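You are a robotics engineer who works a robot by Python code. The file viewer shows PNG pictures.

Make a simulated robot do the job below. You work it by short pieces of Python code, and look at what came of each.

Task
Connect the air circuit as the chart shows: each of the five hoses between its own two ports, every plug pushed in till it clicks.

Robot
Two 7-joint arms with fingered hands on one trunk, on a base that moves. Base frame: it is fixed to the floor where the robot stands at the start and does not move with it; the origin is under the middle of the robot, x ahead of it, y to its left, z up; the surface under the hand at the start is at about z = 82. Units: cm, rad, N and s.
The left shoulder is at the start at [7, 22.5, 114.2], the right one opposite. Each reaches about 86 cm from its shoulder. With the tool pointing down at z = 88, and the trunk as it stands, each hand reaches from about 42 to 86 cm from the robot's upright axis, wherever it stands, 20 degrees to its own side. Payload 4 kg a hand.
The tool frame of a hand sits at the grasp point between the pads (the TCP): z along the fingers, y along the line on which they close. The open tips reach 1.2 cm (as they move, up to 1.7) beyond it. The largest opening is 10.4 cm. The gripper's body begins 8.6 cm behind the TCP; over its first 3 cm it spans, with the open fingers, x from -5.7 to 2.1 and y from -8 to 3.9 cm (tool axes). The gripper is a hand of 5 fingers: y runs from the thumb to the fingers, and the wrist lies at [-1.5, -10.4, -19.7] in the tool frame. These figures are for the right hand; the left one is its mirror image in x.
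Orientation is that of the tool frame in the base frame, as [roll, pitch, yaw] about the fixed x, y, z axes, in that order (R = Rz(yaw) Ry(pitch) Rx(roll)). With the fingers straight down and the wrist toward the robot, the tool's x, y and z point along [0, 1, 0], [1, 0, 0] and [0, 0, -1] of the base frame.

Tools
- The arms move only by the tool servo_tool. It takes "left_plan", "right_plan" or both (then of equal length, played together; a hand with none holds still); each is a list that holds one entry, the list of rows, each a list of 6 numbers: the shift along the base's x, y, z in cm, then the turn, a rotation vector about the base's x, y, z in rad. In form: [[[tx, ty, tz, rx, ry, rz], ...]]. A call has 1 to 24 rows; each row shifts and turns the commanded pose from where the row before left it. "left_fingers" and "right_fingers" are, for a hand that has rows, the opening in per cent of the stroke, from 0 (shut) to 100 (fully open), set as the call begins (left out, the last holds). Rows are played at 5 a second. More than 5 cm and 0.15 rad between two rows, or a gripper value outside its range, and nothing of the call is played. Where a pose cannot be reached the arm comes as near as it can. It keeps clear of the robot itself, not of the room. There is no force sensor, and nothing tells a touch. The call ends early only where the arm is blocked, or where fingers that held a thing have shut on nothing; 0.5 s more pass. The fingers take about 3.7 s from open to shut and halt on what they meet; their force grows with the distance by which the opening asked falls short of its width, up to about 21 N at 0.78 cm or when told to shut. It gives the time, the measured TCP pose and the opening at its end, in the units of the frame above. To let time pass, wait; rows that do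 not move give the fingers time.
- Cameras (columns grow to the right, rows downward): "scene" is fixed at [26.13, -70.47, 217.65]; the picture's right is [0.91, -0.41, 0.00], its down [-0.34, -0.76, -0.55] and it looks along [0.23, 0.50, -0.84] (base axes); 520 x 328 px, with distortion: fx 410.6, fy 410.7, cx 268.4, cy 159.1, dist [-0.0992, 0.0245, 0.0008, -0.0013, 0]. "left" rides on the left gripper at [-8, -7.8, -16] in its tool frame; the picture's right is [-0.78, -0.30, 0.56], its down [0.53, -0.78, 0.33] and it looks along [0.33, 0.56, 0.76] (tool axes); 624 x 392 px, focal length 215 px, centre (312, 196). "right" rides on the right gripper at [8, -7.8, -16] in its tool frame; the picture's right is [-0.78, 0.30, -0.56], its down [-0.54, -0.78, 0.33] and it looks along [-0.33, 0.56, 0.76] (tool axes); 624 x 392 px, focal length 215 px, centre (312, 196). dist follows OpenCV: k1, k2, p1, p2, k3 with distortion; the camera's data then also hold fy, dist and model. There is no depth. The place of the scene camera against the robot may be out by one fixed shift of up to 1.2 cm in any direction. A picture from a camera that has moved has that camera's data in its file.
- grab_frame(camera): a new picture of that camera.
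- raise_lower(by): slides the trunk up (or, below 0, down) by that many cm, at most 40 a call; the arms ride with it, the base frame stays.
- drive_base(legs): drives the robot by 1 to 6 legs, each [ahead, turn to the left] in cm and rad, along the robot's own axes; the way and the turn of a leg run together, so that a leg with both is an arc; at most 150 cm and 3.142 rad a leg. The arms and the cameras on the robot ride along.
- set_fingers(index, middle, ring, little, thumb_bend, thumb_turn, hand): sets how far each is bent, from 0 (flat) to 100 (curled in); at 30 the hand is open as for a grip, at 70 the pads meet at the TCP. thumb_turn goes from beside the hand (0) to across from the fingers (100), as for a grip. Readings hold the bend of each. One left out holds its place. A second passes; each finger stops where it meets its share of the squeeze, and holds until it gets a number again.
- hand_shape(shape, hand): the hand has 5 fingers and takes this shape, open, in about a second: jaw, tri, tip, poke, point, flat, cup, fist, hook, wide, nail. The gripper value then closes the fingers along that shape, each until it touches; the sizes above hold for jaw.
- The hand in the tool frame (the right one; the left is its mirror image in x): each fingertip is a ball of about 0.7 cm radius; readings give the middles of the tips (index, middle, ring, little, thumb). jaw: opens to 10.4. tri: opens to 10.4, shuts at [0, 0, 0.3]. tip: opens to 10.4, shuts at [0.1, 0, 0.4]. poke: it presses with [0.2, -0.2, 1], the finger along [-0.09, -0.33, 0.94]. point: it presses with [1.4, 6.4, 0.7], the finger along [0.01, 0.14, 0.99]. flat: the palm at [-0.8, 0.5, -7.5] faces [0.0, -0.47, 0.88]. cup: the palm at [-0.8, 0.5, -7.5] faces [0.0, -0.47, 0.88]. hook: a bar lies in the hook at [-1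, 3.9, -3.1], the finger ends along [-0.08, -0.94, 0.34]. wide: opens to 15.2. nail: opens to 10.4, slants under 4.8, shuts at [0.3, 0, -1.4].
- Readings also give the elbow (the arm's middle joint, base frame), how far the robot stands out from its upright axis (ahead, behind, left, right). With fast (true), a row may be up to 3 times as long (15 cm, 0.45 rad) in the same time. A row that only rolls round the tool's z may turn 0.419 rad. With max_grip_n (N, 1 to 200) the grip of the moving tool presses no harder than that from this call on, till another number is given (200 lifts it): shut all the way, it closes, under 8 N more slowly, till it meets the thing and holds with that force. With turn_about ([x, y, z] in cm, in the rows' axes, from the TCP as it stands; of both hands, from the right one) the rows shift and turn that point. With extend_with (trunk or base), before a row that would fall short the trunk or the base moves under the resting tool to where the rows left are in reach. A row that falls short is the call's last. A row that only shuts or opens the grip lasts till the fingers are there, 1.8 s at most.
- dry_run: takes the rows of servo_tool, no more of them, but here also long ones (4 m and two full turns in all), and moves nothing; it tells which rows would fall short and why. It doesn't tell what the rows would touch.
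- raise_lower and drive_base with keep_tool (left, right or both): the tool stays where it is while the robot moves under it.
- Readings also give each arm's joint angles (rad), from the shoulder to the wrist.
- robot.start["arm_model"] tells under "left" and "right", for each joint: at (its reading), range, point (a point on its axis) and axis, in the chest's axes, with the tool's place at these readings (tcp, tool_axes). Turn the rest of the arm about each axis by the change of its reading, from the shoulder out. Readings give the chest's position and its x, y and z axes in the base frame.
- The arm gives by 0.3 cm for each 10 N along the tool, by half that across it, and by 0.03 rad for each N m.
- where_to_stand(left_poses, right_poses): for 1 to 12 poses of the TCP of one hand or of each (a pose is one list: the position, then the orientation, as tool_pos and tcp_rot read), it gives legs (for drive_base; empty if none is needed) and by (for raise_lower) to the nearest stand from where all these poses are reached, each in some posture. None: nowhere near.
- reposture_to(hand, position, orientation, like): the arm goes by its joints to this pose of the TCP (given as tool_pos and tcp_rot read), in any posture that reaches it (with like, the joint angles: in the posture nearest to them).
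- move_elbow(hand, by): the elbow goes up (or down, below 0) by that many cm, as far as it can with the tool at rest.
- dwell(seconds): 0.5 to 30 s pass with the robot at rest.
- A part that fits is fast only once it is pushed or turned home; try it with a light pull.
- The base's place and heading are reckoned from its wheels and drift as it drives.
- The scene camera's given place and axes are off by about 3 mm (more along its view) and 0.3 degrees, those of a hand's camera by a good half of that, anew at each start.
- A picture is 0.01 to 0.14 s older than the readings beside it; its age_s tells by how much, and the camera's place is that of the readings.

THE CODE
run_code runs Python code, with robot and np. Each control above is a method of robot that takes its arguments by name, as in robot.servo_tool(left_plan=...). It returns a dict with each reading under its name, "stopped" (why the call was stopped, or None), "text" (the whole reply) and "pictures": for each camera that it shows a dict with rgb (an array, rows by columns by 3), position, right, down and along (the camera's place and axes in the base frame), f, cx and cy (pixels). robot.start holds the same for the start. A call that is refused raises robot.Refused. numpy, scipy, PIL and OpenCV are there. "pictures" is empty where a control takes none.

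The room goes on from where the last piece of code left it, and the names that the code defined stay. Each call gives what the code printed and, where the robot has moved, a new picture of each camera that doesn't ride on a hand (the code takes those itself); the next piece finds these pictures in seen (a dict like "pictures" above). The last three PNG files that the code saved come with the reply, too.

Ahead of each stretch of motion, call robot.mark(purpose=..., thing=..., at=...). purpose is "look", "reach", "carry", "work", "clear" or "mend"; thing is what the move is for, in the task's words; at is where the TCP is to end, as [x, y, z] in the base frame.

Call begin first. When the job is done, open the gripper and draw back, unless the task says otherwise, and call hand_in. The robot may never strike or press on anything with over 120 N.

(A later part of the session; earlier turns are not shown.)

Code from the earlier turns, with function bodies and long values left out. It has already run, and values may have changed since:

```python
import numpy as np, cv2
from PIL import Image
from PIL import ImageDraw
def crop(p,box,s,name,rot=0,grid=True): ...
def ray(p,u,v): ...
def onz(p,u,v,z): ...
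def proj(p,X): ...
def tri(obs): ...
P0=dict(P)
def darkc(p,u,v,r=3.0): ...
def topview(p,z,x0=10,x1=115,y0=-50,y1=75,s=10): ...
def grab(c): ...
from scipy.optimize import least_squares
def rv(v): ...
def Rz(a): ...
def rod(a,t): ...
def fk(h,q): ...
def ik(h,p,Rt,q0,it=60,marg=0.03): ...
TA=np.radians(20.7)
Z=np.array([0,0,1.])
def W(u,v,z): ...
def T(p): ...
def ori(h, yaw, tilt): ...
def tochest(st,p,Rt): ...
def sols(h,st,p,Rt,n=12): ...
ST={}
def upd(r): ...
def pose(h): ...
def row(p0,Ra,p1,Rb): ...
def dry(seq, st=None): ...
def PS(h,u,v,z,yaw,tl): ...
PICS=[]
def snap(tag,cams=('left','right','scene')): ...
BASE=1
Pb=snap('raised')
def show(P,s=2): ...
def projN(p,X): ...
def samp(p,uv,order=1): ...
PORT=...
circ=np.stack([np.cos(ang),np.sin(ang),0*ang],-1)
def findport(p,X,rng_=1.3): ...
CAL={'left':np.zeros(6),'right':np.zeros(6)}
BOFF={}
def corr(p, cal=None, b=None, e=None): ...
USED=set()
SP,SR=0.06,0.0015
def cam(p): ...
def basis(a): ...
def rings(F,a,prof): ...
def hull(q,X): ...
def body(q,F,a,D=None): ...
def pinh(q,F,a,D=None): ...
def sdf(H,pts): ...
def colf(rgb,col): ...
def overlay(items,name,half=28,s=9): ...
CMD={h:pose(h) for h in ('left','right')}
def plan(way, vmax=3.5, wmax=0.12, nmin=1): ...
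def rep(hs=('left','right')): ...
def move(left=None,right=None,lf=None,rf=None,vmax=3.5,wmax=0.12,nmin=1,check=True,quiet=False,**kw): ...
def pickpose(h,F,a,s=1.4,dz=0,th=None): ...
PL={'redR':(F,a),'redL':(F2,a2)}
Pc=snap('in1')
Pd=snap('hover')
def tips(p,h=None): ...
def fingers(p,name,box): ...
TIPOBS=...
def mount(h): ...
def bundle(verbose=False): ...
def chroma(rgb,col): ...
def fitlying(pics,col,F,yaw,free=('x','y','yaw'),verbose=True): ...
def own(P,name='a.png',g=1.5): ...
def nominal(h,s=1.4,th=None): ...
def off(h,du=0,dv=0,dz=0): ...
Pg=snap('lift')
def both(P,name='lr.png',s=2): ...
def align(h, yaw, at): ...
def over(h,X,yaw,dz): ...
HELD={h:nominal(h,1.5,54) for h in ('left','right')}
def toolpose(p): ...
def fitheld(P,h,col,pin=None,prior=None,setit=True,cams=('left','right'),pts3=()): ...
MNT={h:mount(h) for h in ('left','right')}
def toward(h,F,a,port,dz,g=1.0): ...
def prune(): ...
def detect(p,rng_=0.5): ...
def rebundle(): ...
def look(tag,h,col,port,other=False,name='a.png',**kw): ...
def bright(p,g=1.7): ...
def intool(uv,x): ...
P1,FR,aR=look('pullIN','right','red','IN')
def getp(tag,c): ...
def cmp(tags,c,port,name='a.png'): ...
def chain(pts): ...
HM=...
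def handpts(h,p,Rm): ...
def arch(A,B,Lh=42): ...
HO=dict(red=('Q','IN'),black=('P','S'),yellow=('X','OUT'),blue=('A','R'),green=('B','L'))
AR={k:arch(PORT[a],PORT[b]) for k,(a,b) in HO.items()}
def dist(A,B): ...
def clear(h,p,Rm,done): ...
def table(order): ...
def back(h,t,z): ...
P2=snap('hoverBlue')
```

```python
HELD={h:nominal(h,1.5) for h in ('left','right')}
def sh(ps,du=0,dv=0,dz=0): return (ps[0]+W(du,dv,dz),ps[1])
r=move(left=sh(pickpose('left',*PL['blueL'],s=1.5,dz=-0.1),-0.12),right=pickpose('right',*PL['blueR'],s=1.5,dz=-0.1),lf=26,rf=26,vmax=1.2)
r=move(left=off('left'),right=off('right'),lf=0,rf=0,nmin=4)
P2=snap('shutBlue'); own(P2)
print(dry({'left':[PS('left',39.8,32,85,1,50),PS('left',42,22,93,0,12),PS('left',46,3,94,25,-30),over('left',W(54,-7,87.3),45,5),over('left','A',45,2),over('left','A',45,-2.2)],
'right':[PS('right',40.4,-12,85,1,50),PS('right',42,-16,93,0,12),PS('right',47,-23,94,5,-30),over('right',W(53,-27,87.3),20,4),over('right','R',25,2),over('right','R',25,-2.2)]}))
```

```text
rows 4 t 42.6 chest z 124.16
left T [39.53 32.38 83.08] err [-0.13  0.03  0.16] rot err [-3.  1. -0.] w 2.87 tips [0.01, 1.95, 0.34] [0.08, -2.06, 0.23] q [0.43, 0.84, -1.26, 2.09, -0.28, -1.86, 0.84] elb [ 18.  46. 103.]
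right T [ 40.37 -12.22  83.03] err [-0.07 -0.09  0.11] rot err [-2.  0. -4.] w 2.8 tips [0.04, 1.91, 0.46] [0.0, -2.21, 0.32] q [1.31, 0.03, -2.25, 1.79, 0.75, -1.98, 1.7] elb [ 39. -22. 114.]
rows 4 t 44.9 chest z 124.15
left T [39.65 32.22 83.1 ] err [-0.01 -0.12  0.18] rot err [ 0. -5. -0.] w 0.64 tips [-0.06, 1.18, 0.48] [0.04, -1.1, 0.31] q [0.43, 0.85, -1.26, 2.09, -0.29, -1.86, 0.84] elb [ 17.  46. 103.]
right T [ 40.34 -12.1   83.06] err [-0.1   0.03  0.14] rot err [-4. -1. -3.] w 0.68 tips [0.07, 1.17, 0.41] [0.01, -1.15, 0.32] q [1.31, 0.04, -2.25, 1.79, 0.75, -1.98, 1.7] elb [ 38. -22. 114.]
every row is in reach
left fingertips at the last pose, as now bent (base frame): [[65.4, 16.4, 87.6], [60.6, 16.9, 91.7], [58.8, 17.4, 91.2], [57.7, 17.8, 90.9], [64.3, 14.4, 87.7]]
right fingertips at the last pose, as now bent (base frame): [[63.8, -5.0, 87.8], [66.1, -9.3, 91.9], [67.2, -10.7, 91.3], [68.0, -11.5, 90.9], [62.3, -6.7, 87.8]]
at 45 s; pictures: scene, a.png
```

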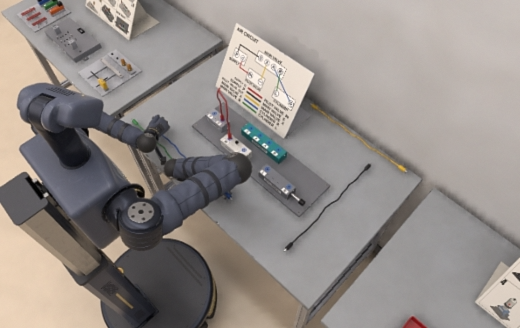

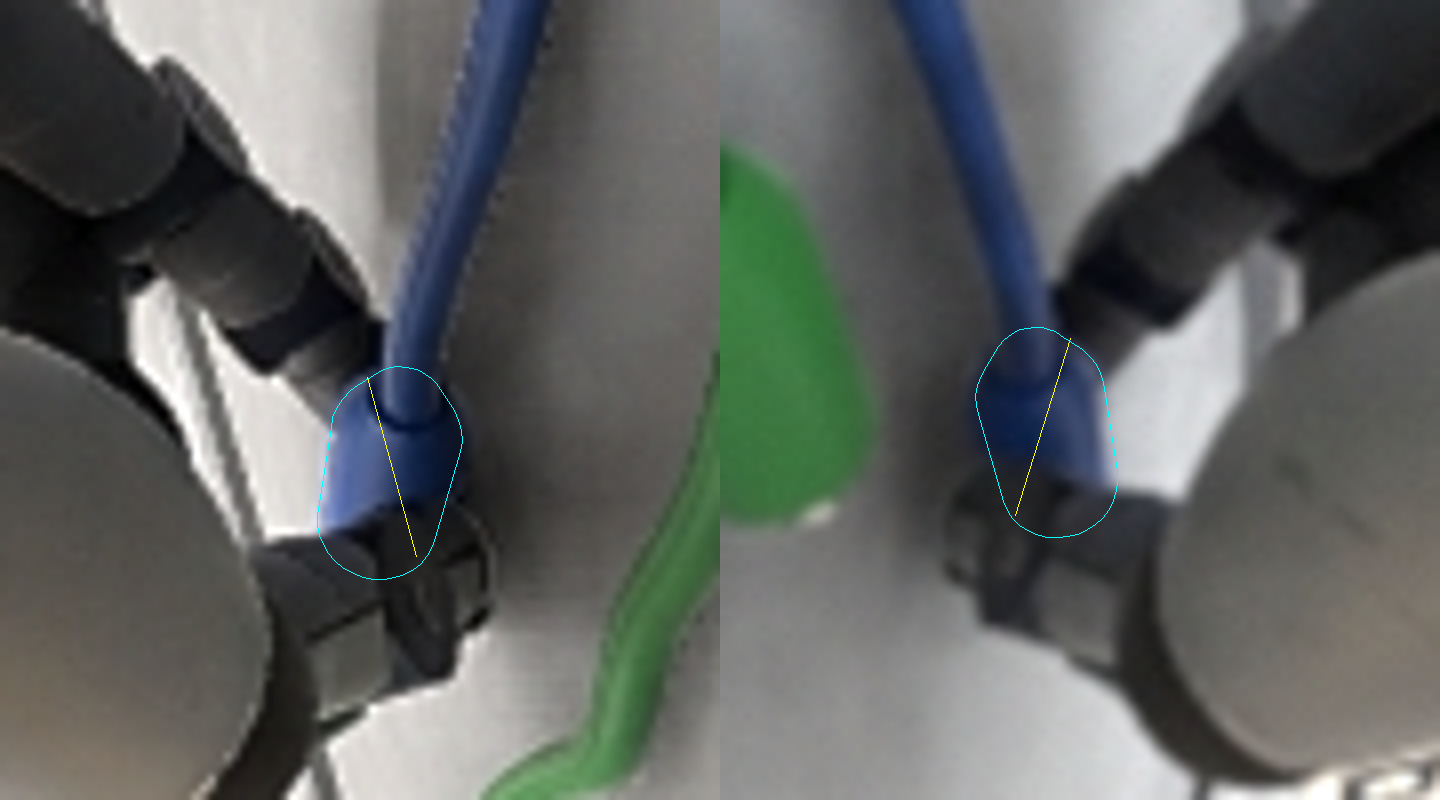

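```python
DONE=['red']
def pathclear(left=None,right=None):
    way={h:(l if isinstance(l,list) else [l]) for h,l in (('left',left),('right',right)) if l is not None}
    rows=plan(way,1.5,0.06); cur=dict(CMD); best={h:[99,99] for h in rows}; hh=99
    for i in range(len(next(iter(rows.values())))):
        for h,v in rows.items():
            cur[h]=(cur[h][0]+v[i][:3],rv(v[i][3:])@cur[h][1]); best[h]=np.minimum(best[h],clear(h,*cur[h],DONE))
        hh=min(hh,dist(handpts('left',*cur['left']),handpts('right',*cur['right'])))
    print('clearance',best,'hand-hand',round(hh,1)); return min(min(min(b) for b in best.values()),hh)
HELD={'left':(np.array([-.11,-.05,.35])+1.5*nominal('left',th=51)[1],nominal('left',th=51)[1]),'right':(np.array([.18,.05,.31])+1.5*nominal('right',th=51)[1],nominal('right',th=51)[1])}
H0=dict(HELD)
wl=[PS('left',39.8,32,85,1,50),PS('left',42,22,93,0,12),PS('left',46,3,94,15,-30),over('left',W(54,-7,87.3),36,5),over('left','A',38,3),over('left','A',38,1.0)]
wr=[PS('right',40.4,-12,85,1,50),PS('right',42,-16,93,0,12),PS('right',47,-23,94,5,-30),over('right',W(54,-27,87.3),12,4),over('right',W(61,-28,87.3),15,3),over('right',W(61,-28,87.3),15,2.5)]
assert pathclear(wl,wr)>1
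robot.mark(purpose="carry",thing="blue hose",at=(PORT['A']+[0,0,4]).round(1).tolist())
r=move(left=wl,right=wr,vmax=3,wmax=.11)
P1,FL,aL=look('nearA','left','blue','A'); both(P1)
```

```text
clearance {'left': array([5.8, 0.3]), 'right': array([12.3, 14.4])} hand-hand 3.4
Traceback (most recent call last):
  File "code36", line 15, in <module>
    assert pathclear(wl,wr)>1
           ^^^^^^^^^^^^^^^^^^
AssertionError
at 45 s; pictures: none, as the robot has not moved
```

```python
wl=[PS('left',39.8,32,85,1,50),PS('left',42,22,93,0,12),PS('left',46,3,94,18,-30),over('left',W(54,-7.5,87.3),42,5),over('left','A',45,3),over('left','A',45,1.0)]
assert pathclear(wl,wr)>1
robot.mark(purpose="carry",thing="blue hose",at=(PORT['A']+[0,0,4]).round(1).tolist())
r=move(left=wl,right=wr,vmax=3,wmax=.11)
P1,FL,aL=look('nearA','left','blue','A'); both(P1)
```

```text
clearance {'left': array([5.6, 1.2]), 'right': array([12.3, 14.4])} hand-hand 3.4
rows 25 t 51.2 chest z 124.05
left T [65.9  -8.41 91.08] err [ 0.1  -0.03 -0.17] rot err [ 3. -0.  2.] w 0.78 tips [-0.06, 1.18, 0.48] [-0.22, -1.36, 0.27] q [0.83, -0.03, -1.09, 1.27, -0.11, -1.33, 2.11] elb [ 32.  20. 103.]
right T [ 60.91 -28.26  92.68] err [-0.12  0.08  0.05] rot err [-3.  2. -2.] w 0.78 tips [0.07, 1.17, 0.41] [0.04, -1.34, 0.32] q [1.27, 0.99, -1.65, 1.22, 2.47, -0.69, -0.38] elb [ 26. -49. 118.]
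ports seen [1, 5]
code19:23: RuntimeWarning: divide by zero encountered in divide
  al=np.clip(cf/fg,0,1)[pts[:,1],pts[:,0]]
code19:23: RuntimeWarning: invalid value encountered in divide
  al=np.clip(cf/fg,0,1)[pts[:,1],pts[:,0]]
left in tool: centre [ 1.06 -0.38  0.92] theta 38.4 ytilt -54.5 | tip [63.54 -9.72 88.35] lean deg [-38.  -27.9] off [-6.73 -2.95] rms 0.17
tip - port [-2.47 -1.07  1.04] face - port [-1.67 -0.48  1.72] tcp seen [65.77 -8.32 91.26]
at 52 s; pictures: scene, a.png, lr.png
```

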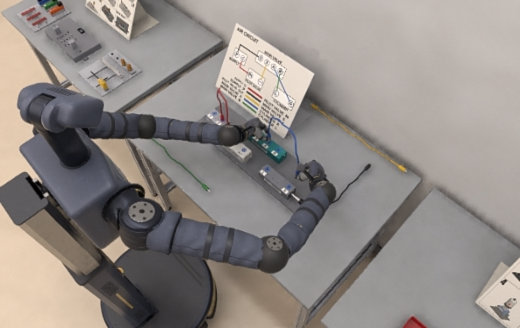

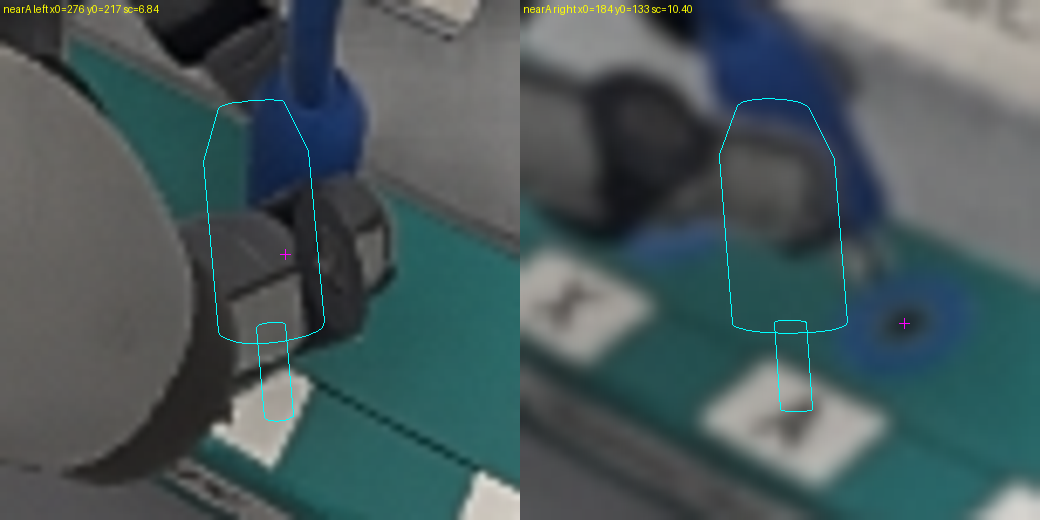

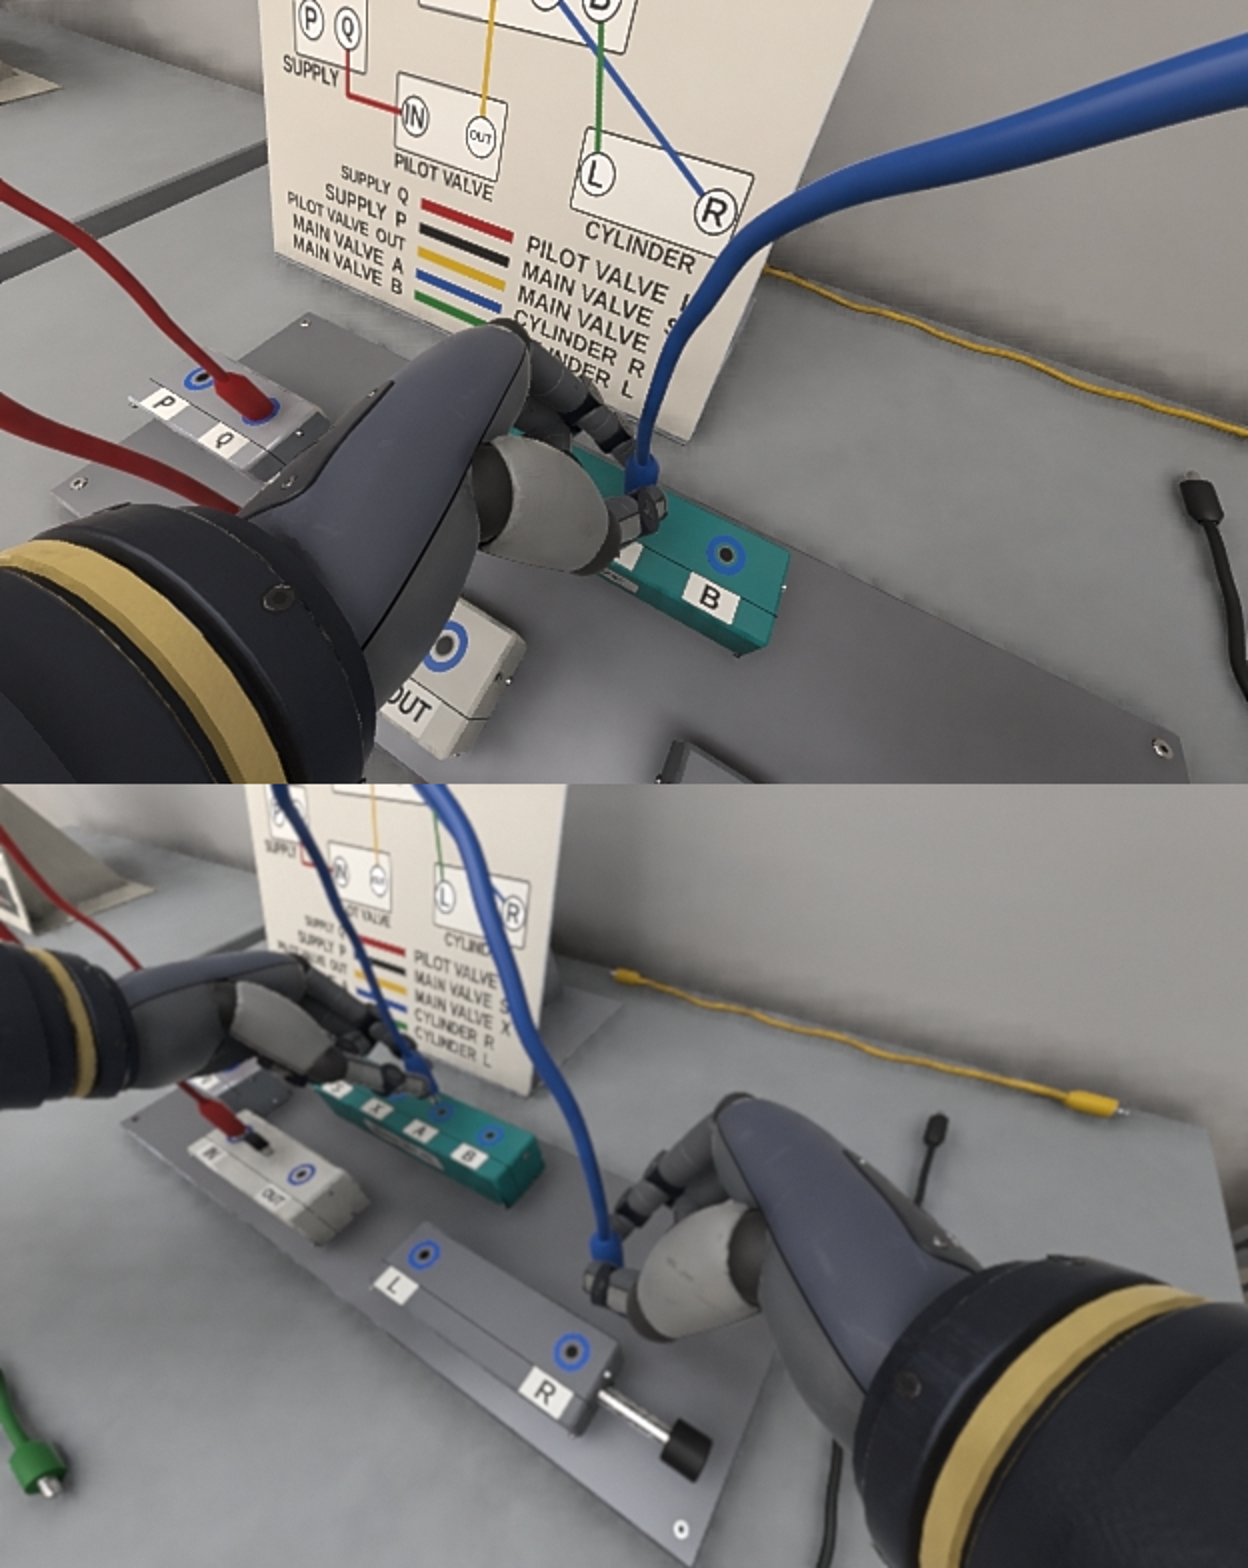

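```python
def colf(rgb,col):
    r,g,b=[rgb[...,k].astype(float) for k in range(3)]
    return {'red':r-(g+b)/2,'blue':b-g,'green':g-np.maximum(b,r),'yellow':np.minimum(r,g*1.3)-b,'black':-(r+g+b)/3}[col]
SCR={'s1':tri([(cam(P1['left']),152,162),(cam(Pb['right']),101,78)])[0],'s2':tri([(cam(P1['left']),38.5,242),(cam(Pb['left']),459.5,234)])[0],'s3':tri([(cam(P1['left']),580.5,374),(cam(P0['right']),281.3,125.7)])[0],'s4':tri([(cam(P1['right']),340.3,372),(cam(P0['right']),277.5,189.5)])[0]}
print({k:T(v) for k,v in SCR.items()})
for k in SCR: SCR[k][2]=np.median([v[2] for v in SCR.values()])
def findscrew(p,X,rng_=0.5):
    d=X-p['position']
    if d@p['along']<3 or -d[2]/np.linalg.norm(d)<0.4: return None
    uv=projN(p,X+.8*circ)
    if uv.min()<1 or uv[:,0].max()>622 or uv[:,1].max()>390: return None
    g=np.arange(-rng_,rng_+.01,.04); C=X+np.stack(np.meshgrid(g,g,[0]),-1).reshape(-1,3)
    gr=lambda r:samp(p,projN(p,C[:,None]+r*circ[::2])).mean(-1)
    a,b,c=gr(0.05),gr(0.3),gr(0.62); sc=b.mean(1)*2-a.mean(1)-c.mean(1)-c.std(1); i=sc.argmax()
    if b[i].mean()-c[i].mean()<7 or c[i].std()>7 or b[i].mean()-a[i].mean()<12 or np.abs(C[i]-X).max()>rng_-.05: return None
    return projN(p,C[i]),0
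PORT.update(SCR)
def detect(p,rng_=0.5,only=None):
    if only is None: p['obs']={}
    p.setdefault('obs',{}); q=cam(p)
    for k,X in PORT.items():
        if k in USED or (only and k not in only): continue
        f=(findscrew if k in SCR else findport)(q,X,rng_)
        if f: p['obs'][k]=f[0]
    return p['obs']
def bundle(verbose=False):
    pics=[p for p in PICS if p['cam']!='scene' and p.get('obs')]
    keys=list(PORT); bases=sorted({p['base'] for p in pics}-{BASE})
    n0=12+3*len(keys); n1=n0+3*len(bases)
    idx=[[keys.index(k) for k in p['obs']] for p in pics]; ob=[np.array(list(p['obs'].values())) for p in pics]; sg=[np.array([[.35 if k in SCR else .15] for k in p['obs']]) for p in pics]
    # pictures from (nearly) the same pose share one pose error
    pos=np.array([p['position'] for p in pics]); mult=np.sqrt((np.linalg.norm(pos[:,None]-pos[None],axis=2)<1.0).sum(1))[:,None]
    def res(x):
        cal={'left':x[:6],'right':x[6:12]}; Xs=x[12:n0].reshape(-1,3); out=[]
        for i,p in enumerate(pics):
            b=x[n0+3*bases.index(p['base']):][:3] if p['base']!=BASE else None
            q=corr(p,cal[p['cam']],b,x[n1+6*i:][:6]); out.append(((projN(q,Xs[idx[i]])-ob[i])/sg[i]).ravel())
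        out.append((x[n1:].reshape(-1,6)/([SP]*3+[SR]*3)/mult).ravel())
        out.append(x[:12]/(([.15]*3+[.003]*3)*2)); out.append((x[n0:n1].reshape(-1,3)/[2,2,.04]).ravel())
        out.append((Xs[:10,2]-Xs[:10,2].mean())/0.02); out.append((Xs[10:,2]-Xs[10:,2].mean())/0.03); out.append(((Xs-X0)/5).ravel())
        for h,X,uv in TIPOBS: out.append((projN(corr(MNT[h],cal[h]),X)-uv)/0.9)
        out.append([(np.linalg.norm(Xs[keys.index('S')]-Xs[keys.index('B')])-15)/.05])
        return np.concatenate(out)
    X0=np.array([PORT[k] for k in keys])
    x0=np.r_[CAL['left'],CAL['right'],X0.ravel(),np.concatenate([BOFF.get(b,np.zeros(3)) for b in bases]+[p.get('e',np.zeros(6)) for p in pics])]
    offs=np.r_[0,np.cumsum([2*len(i) for i in idx])]
    def jac(x):
        r0=res(x); J=np.zeros((len(r0),len(x)))
        for k in range(n1):
            y=x.copy(); y[k]+=1e-5; J[:,k]=(res(y)-r0)/1e-5
        for k in range(6):
            y=x.copy(); y[n1+k::6]+=1e-5; d=(res(y)-r0)/1e-5
            for i in range(len(pics)):
                J[offs[i]:offs[i+1],n1+6*i+k]=d[offs[i]:offs[i+1]]; j=offs[-1]+6*i+k; J[j,n1+6*i+k]=d[j]
        return J
    o=least_squares(res,x0,jac=jac,loss='soft_l1',f_scale=2,x_scale='jac',max_nfev=20,ftol=1e-5); x=o.x
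    CAL['left'],CAL['right']=x[:6],x[6:12]
    for i,k in enumerate(keys): PORT[k]=x[12+3*i:][:3]
    for i,b in enumerate(bases): BOFF[b]=x[n0+3*i:][:3]
    for i,p in enumerate(pics):
        p['e']=x[n1+6*i:][:6]
        if verbose or i>=len(pics)-2: print(p['tag'],p['cam'],list(p['obs']),'rms',round(np.sqrt((o.fun[offs[i]:offs[i+1]]**2).mean()),2),p['e'][:3].round(2),(p['e'][3:]*1000).round(1))
    print('cal',{k:np.r_[v[:3].round(2),(v[3:]*1000).round(1)].tolist() for k,v in CAL.items()},'P',T(PORT['P']).round(2),'R',T(PORT['R']).round(2))
for p in PICS:
    if p['cam']!='scene':
        if p['tag'] in ('inQ','inQ2','inQ3','inQ4','pullQ','inIN','inIN2','pullIN'): p['obs']={}
        else: detect(p,only=SCR)
rebundle(); bundle(True); print({k:T(PORT[k]) for k in SCR})
HELD=dict(H0)
FL,aL=fitheld(P1,'left','blue',pin={'right':(184+(872-520)/10.4-.5,133+272/10.4-.5)}); print(T(FL+1.2*aL-PORT['A']))
overlay([(P1[c],FL,aL,[PORT['A']]) for c in ('left','right')],'a.png')
```

```text
{'s1': array([68.37 , 21.845, 83.178]), 's2': array([52.678, 21.468, 83.287]), 's3': array([ 69.236, -36.045,  83.073]), 's4': array([ 53.645, -36.143,  83.016])}
start right ['X', 'A', 'B', 'OUT', 'L', 'R'] rms 0.21 [-0.04 -0.01  0.06] [ 0.8 -0.1 -0. ]
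start left ['P', 'Q', 'S', 'X', 'A', 'B', 'IN', 'OUT', 'L', 'R', 's1', 's3'] rms 0.29 [0.04 0.01 0.02] [ 0.6 -1.1  0.7]
turned left ['P', 'Q', 'S', 'X', 'A', 'IN', 's1'] rms 0.15 [-0.   -0.05 -0.  ] [-1.1  0.2 -0.1]
turned right ['P', 'Q', 'S', 'X', 'A', 'B', 'IN', 'OUT', 'L', 's1'] rms 0.17 [-0.01  0.02 -0.05] [0.1 1.  0.1]
raised left ['P', 'Q', 'S', 'X', 'A', 'B', 'IN', 'OUT', 's1'] rms 0.25 [-0.04  0.02 -0.02] [1.  1.9 0.1]
raised right ['P', 'Q', 'S', 'X', 'A', 'B', 'IN', 'OUT', 'L', 'R'] rms 0.33 [-0.02 -0.01  0.03] [-0.3  0.5  0.2]
in1 left ['P', 'Q', 's1', 's2'] rms 0.27 [ 0.05 -0.    0.02] [-0.1 -1.1 -0. ]
in1 right ['S', 'X', 'A', 'B', 'IN', 'OUT', 'L', 'R'] rms 0.24 [ 0.09 -0.02  0.01] [-0.4 -1.  -0.6]
lift left ['P', 'Q', 's2'] rms 0.22 [-0.01 -0.05  0.01] [-0.6 -0.1 -0.6]
lift right ['S', 'A', 'B', 'IN', 'OUT'] rms 0.2 [-0.04  0.01 -0.02] [ 0.1  0.6 -0.1]
overQ left ['S', 'X', 'A', 'B', 'IN', 'OUT', 's2'] rms 0.23 [ 0.06 -0.06 -0.02] [-1.  -0.5 -0.6]
overQ right ['Q', 'S', 'X', 'IN', 's2'] rms 0.3 [ 0.01 -0.03  0.06] [-0.7 -1.3 -0.2]
nearQ left ['S', 'X', 'A', 'B', 'IN', 'OUT'] rms 0.2 [-0.02  0.02 -0.04] [ 0.7  0.2 -1.6]
nearQ right ['X', 'IN', 's2'] rms 0.22 [ 0.03 -0.05  0.07] [ 0.1 -0.7 -0.1]
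nearIN left ['P', 'S', 'X', 'A', 'B', 's2'] rms 0.71 [-0.05  0.07 -0.03] [0.6 0.7 0.5]
nearIN right ['P', 'S', 'X', 'A', 'B', 'L', 'R', 's1'] rms 0.2 [-0.01  0.02 -0.03] [ 0.5  0.4 -0. ]
nearA left ['B', 's1', 's3'] rms 0.19 [0.02 0.01 0.  ] [ 0.1 -0.4  1.2]
nearA right ['A', 'B', 'OUT', 'L', 'R', 's4'] rms 0.28 [-0.01  0.05 -0.02] [-0.2 -0.4  0.2]
cal {'left': [0.01, -0.27, 0.11, 0.3, 0.3, 0.1], 'right': [0.08, 0.09, -0.27, -5.1, -1.1, -0.7]} P [60.61 17.76 87.24] R [ 57.   -27.78  87.24]
{'s1': array([68.346, 21.672, 83.377]), 's2': array([52.755, 21.453, 83.375]), 's3': array([ 69.189, -35.898,  83.375]), 's4': array([ 53.631, -36.106,  83.376])}
left in tool: centre [-0.18 -0.03  0.39] theta 51.4 ytilt -4.7 | tip [65.87 -8.77 88.36] lean deg [-3.  -3.5] off [-0.11  0.02] rms 0.08
[-0.144 -0.12   1.116]
at 52 s; pictures: a.png
```

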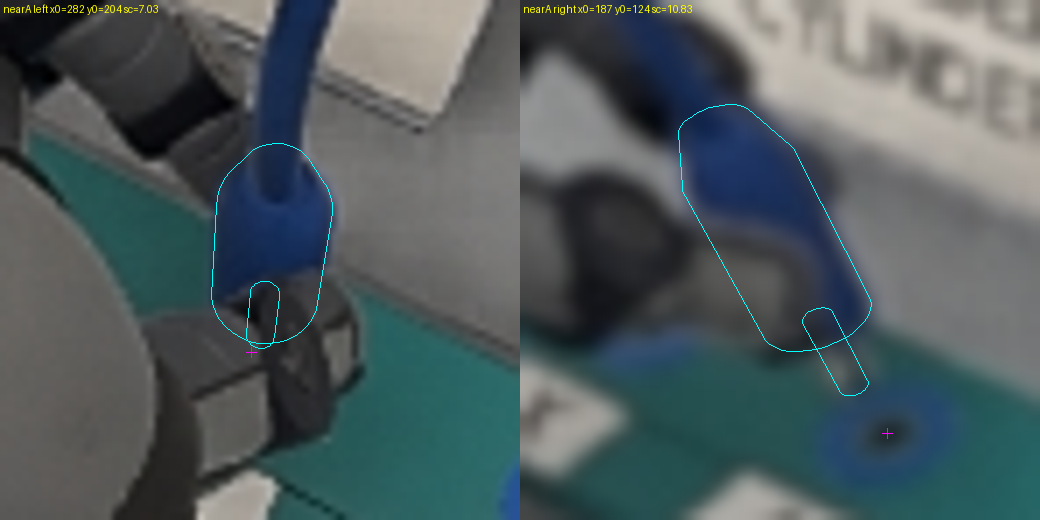

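```python
USED.add('A')
robot.mark(purpose="work",thing="blue hose plug into main valve A",at=(PORT['A']+[0,0,1.5]).round(1).tolist())
r=move(left=toward('left',FL,aL,'A',0.15,g=.7),vmax=0.5)
P1,FL,aL=look('nearA2','left','blue','A')
```

```text
rows 3 t 53.1 chest z 124.12
left T [65.82 -8.37 90.31] err [-0.02  0.01  0.02] rot err [-3.  1.  1.] w 0.75 tips [-0.06, 1.18, 0.48] [0.0, -1.18, 0.27] q [0.84, -0.02, -1.15, 1.24, -0.14, -1.32, 2.15] elb [ 32.  20. 103.]
ports seen [2, 5]
left in tool: centre [ 0.12 -0.21  0.65] theta 50.9 ytilt -17.5 | tip [65.41 -9.13 87.14] lean deg [-10.2 -10. ] off [-0.59 -0.73] rms 0.16
tip - port [-0.61 -0.48 -0.1 ] face - port [-0.4  -0.27  1.06] tcp seen [65.79 -8.32 90.35]
at 53 s; pictures: scene, a.png
```

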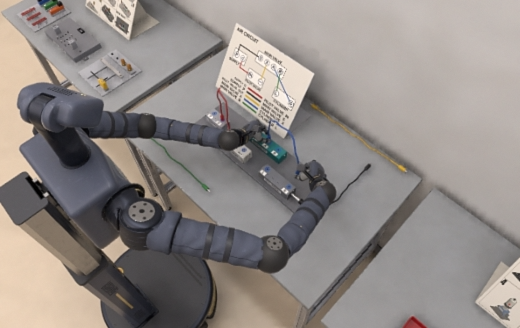

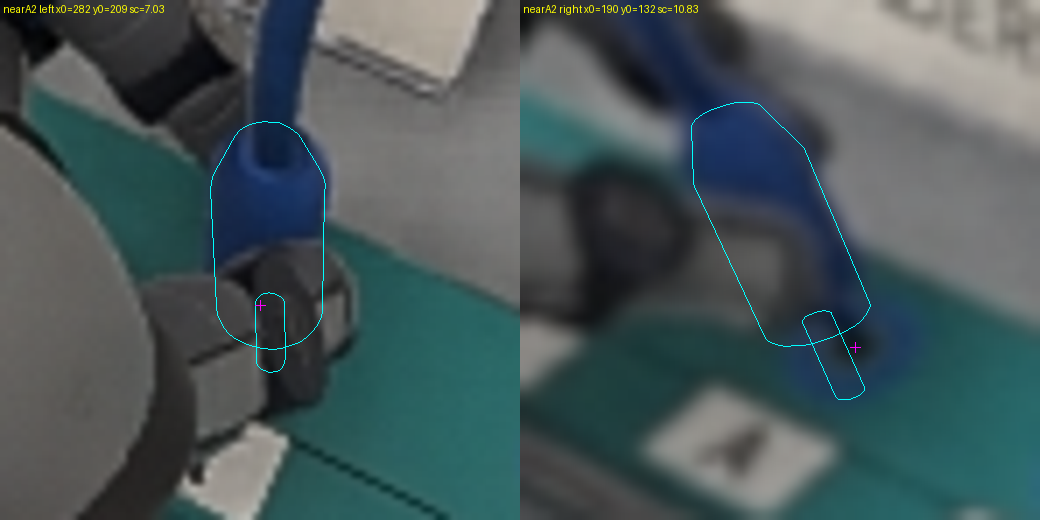

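```python
def mk(h,c,th,yt):
    a=nominal(h,th=th)[1]*np.cos(np.radians(yt))+np.array([0,np.sin(np.radians(yt)),0]); return (np.array(c)+1.5*a,a)
HELD['left']=mk('left',[-.18,-.03,.39],51.4,-4.7)
def where(P,h,port,name='a.png'):
    tp,tR=toolpose(P[h]); F,a=tp+tR@HELD[h][0],tR@HELD[h][1]; print('tip-port',T(F+1.2*a-PORT[port]).round(2),'lean',np.degrees(T(a)[:2]).round(1))
    overlay([(dict(bright(P[c],1.4)),F,a,[PORT[port]]) for c in ('left','right')],name); return F,a
FL,aL=where(P1,'left','A')
```

```text
tip-port [-0.02 -0.01  0.22] lean [-1.  -1.4]
at 53 s; pictures: a.png
```

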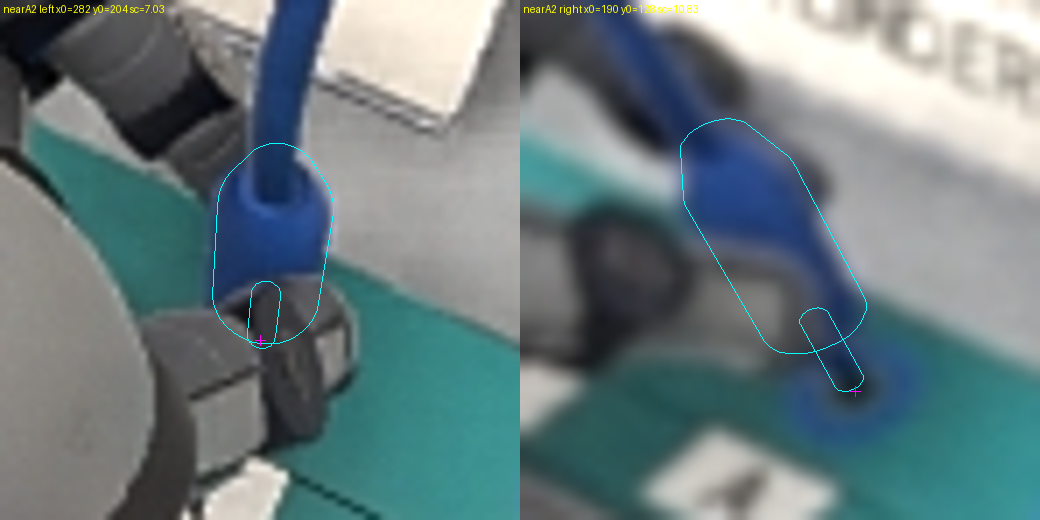

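```python
def see(tag):
    P=snap(tag)
    for c in ('left','right'): detect(P[c])
    rebundle(); print('marks seen',[len(P[c]['obs']) for c in ('left','right')]); return P
r=move(left=off('left',0,0,-1.3),vmax=0.4)
P1=see('inA'); where(P1,'left','A')
```

```text
rows 5 t 54.4 chest z 124.17
left T [65.87 -8.42 89.4 ] err [ 0.02 -0.04  0.41] rot err [-5. -4.  2.] w 0.71 tips [-0.06, 1.22, 0.43] [-0.17, -1.14, 0.34] q [0.83, -0.03, -1.15, 1.22, -0.16, -1.29, 2.17] elb [ 32.  20. 103.]
marks seen [2, 5]
tip-port [ 0.06 -0.07 -0.72] lean [-0.7 -1.5]
at 54 s; pictures: scene, a.png
```

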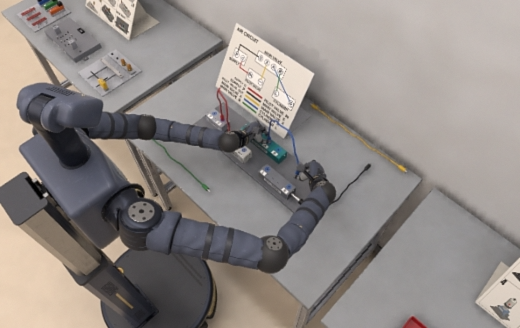

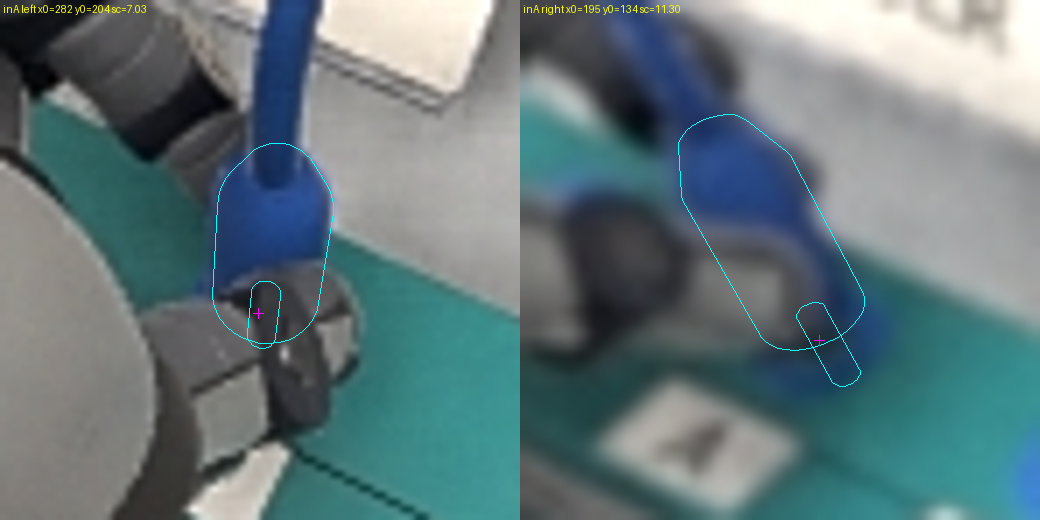

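```python
r=move(left=off('left',0,0,-1.15),vmax=0.4)
P1=see('pressA'); where(P1,'left','A')
if ST['left_tool_pos'][2]<88.95:
    r=move(left=off('left',0,0,1.75),vmax=0.5)
    P1=see('pullA'); where(P1,'left','A')
    cmp(['inA','pressA','pullA'],'right','A','b.png')
```

```text
rows 4 t 55.5 chest z 124.11
left T [65.76 -8.45 88.61] err [-0.09 -0.07  0.77] rot err [-10. -13.   1.] w 0.73 tips [-0.13, 1.22, 0.51] [-0.21, -1.15, 0.16] q [0.87, -0.02, -1.23, 1.2, -0.12, -1.28, 2.23] elb [ 33.  20. 103.]
marks seen [2, 5]
tip-port [ 0.05 -0.12 -1.36] lean [-0.3 -1.6]
rows 5 t 57.0 chest z 124.09
left T [66.05 -8.56 89.18] err [ 0.2  -0.18 -0.41] rot err [-3.  6.  1.] w 0.59 tips [-0.09, 1.1, 0.42] [0.4, -1.19, 0.13] q [0.87, -0.02, -1.22, 1.22, -0.1, -1.3, 2.21] elb [ 33.  20. 103.]
marks seen [3, 4]
tip-port [ 0.06 -0.22 -0.8 ] lean [-1.3 -1.4]
at 57 s; pictures: scene, a.png, b.png
```

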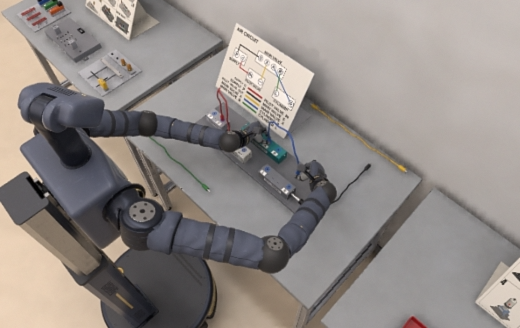

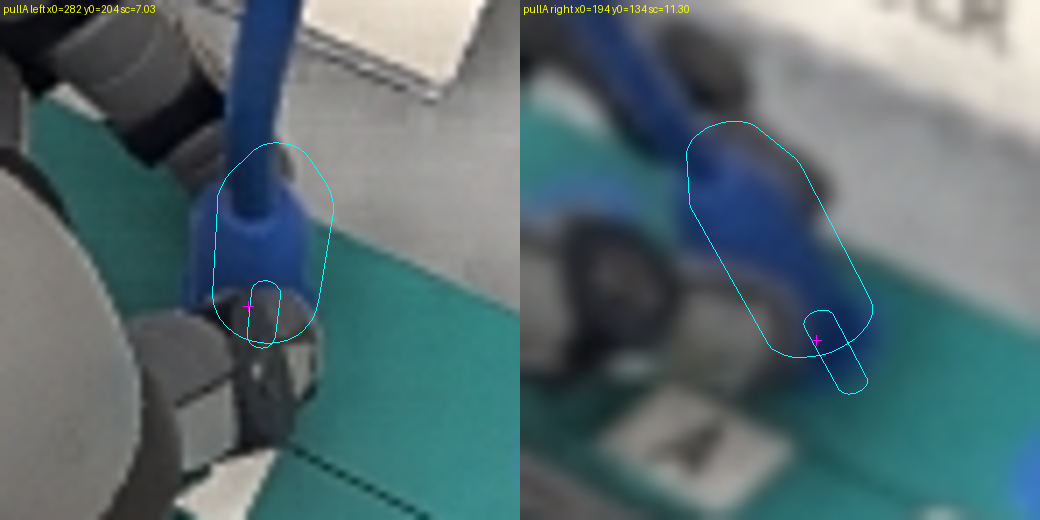

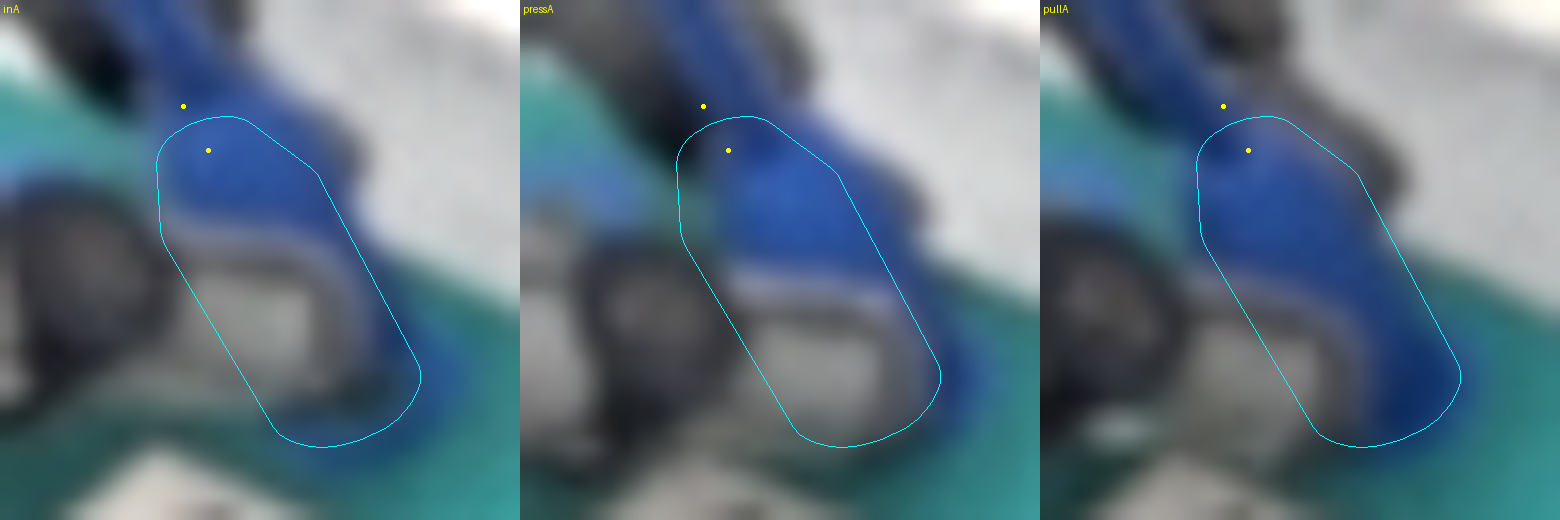

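```python
robot.mark(purpose="clear",thing="blue hose plug in main valve A",at=W(57,-8,93.5).round(1).tolist())
r=move(left=off('left',0,0,-0.3),lf=30,quiet=True)
wl=[back('left',3.5,3),PS('left',57,-8,93.5,15,-40)]; wr=[over('right',W(59,-28,87.3),12,2.4),over('right','R',10,1.6)]
assert pathclear(wl,wr)>0.8
robot.mark(purpose="carry",thing="blue hose plug to cylinder R",at=wr[-1][0].round(1).tolist())
r=move(left=wl,right=wr,vmax=2.2,wmax=.11)
P1,FR,aR=look('nearR','right','blue','R'); both(P1)
overlay([(bright(P1[c],1.3),PORT[k],-Z,[PORT[k]+3*Z]) for c,k in (('left','A'),('right','A'),('right','IN'))],'q.png')
```

```text
clearance {'left': array([ 4.1, -1.4]), 'right': array([23.3, 29.9])} hand-hand 16.8
Traceback (most recent call last):
  File "code43", line 5, in <module>
    assert pathclear(wl,wr)>0.8
           ^^^^^^^^^^^^^^^^^^^^
AssertionError
at 58 s; pictures: scene
```

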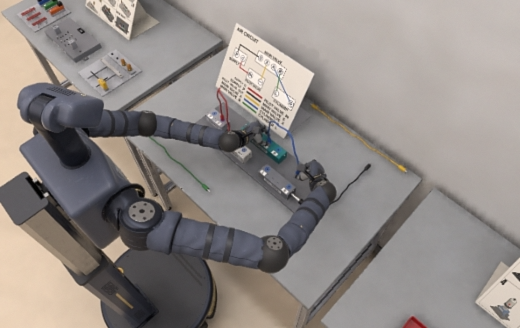

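```python
wl=[off('left',-3,1.6,2.5),PS('left',54,-9,93,22,-40)]; wr=[over('right',W(59,-28,87.3),12,2.4),over('right','R',10,1.6)]
assert pathclear(wl,wr)>0.5
robot.mark(purpose="carry",thing="blue hose plug to cylinder R",at=wr[-1][0].round(1).tolist())
r=move(left=wl,right=wr,vmax=2.2,wmax=.11)
P1,FR,aR=look('nearR','right','blue','R'); both(P1)
overlay([(bright(P1[c],1.3),PORT[k],-Z,[PORT[k]+3*Z]) for c,k in (('left','A'),('right','A'),('right','IN'))],'q.png')
```

```text
clearance {'left': array([ 3.4, -0.7]), 'right': array([23.3, 29.9])} hand-hand 16.7
Traceback (most recent call last):
  File "code44", line 3, in <module>
    assert pathclear(wl,wr)>0.5
           ^^^^^^^^^^^^^^^^^^^^
AssertionError
at 58 s; pictures: none, as the robot has not moved
```

```python
for wl in ([off('left',-3.5,0.8,2.5),PS('left',53,-10,92.5,25,-40)],[off('left',-3.5,0.6,2.5),PS('left',51,-10,92.5,20,-40)],[off('left',-3.5,0.6,2.5),PS('left',53,-10,92.5,25,-32)]):
    c=pathclear(wl,wr); p,Rm=wl[-1]; print(projN(corr(MNT['left']),Rm.T@(PORT['R']+4*Z-p)))
```

```text
clearance {'left': array([3.4, 0.6]), 'right': array([23.3, 29.9])} hand-hand 16.2
[490.8   234.337]
clearance {'left': array([3.4, 0.8]), 'right': array([23.3, 29.9])} hand-hand 16.5
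[473.985 205.526]
clearance {'left': array([3.7, 1. ]), 'right': array([23.3, 29.9])} hand-hand 16.2
[510.443 222.225]
at 58 s; pictures: none, as the robot has not moved
```

```python
robot.mark(purpose="carry",thing="blue hose plug to cylinder R",at=wr[-1][0].round(1).tolist())
r=move(left=wl,right=wr,vmax=2.2,wmax=.11)
P1,FR,aR=look('nearR','right','blue','R'); both(P1)
overlay([(bright(P1[c],1.3),PORT[k],-Z,[PORT[k]+3*Z]) for c,k in (('left','A'),('right','A'),('right','IN'))],'q.png')
```

```text
rows 8 t 60.2 chest z 124.29
left T [53.07 -9.96 92.36] err [ 0.07  0.04 -0.14] rot err [ 1. -0. -0.] w 3.14 tips [-0.02, 2.33, 0.38] [-0.08, -2.44, 0.33] q [0.83, 0.16, -1.27, 1.76, 0.1, -1.48, 1.96] elb [ 32.  26. 103.]
right T [ 57.  -28.2  91.8] err [-0.01 -0.08  0.12] rot err [-2.  2.  6.] w 0.73 tips [0.07, 1.17, 0.41] [0.06, -1.24, 0.32] q [1.26, 1.13, -1.7, 1.46, 2.4, -0.5, -0.26] elb [ 22. -52. 119.]
ports seen [8, 4]
right in tool: centre [ 0.12 -0.08  0.49] theta 50.9 ytilt -1.7 | tip [ 56.68 -27.87  88.8 ] lean deg [-1.7 -0.5] off [-0.14 -0.19] rms 0.09
tip - port [-0.3  -0.1   1.52] face - port [-0.26 -0.09  2.72] tcp seen [ 56.92 -28.23  91.8 ]
at 60 s; pictures: scene, a.png, lr.png, q.png
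```

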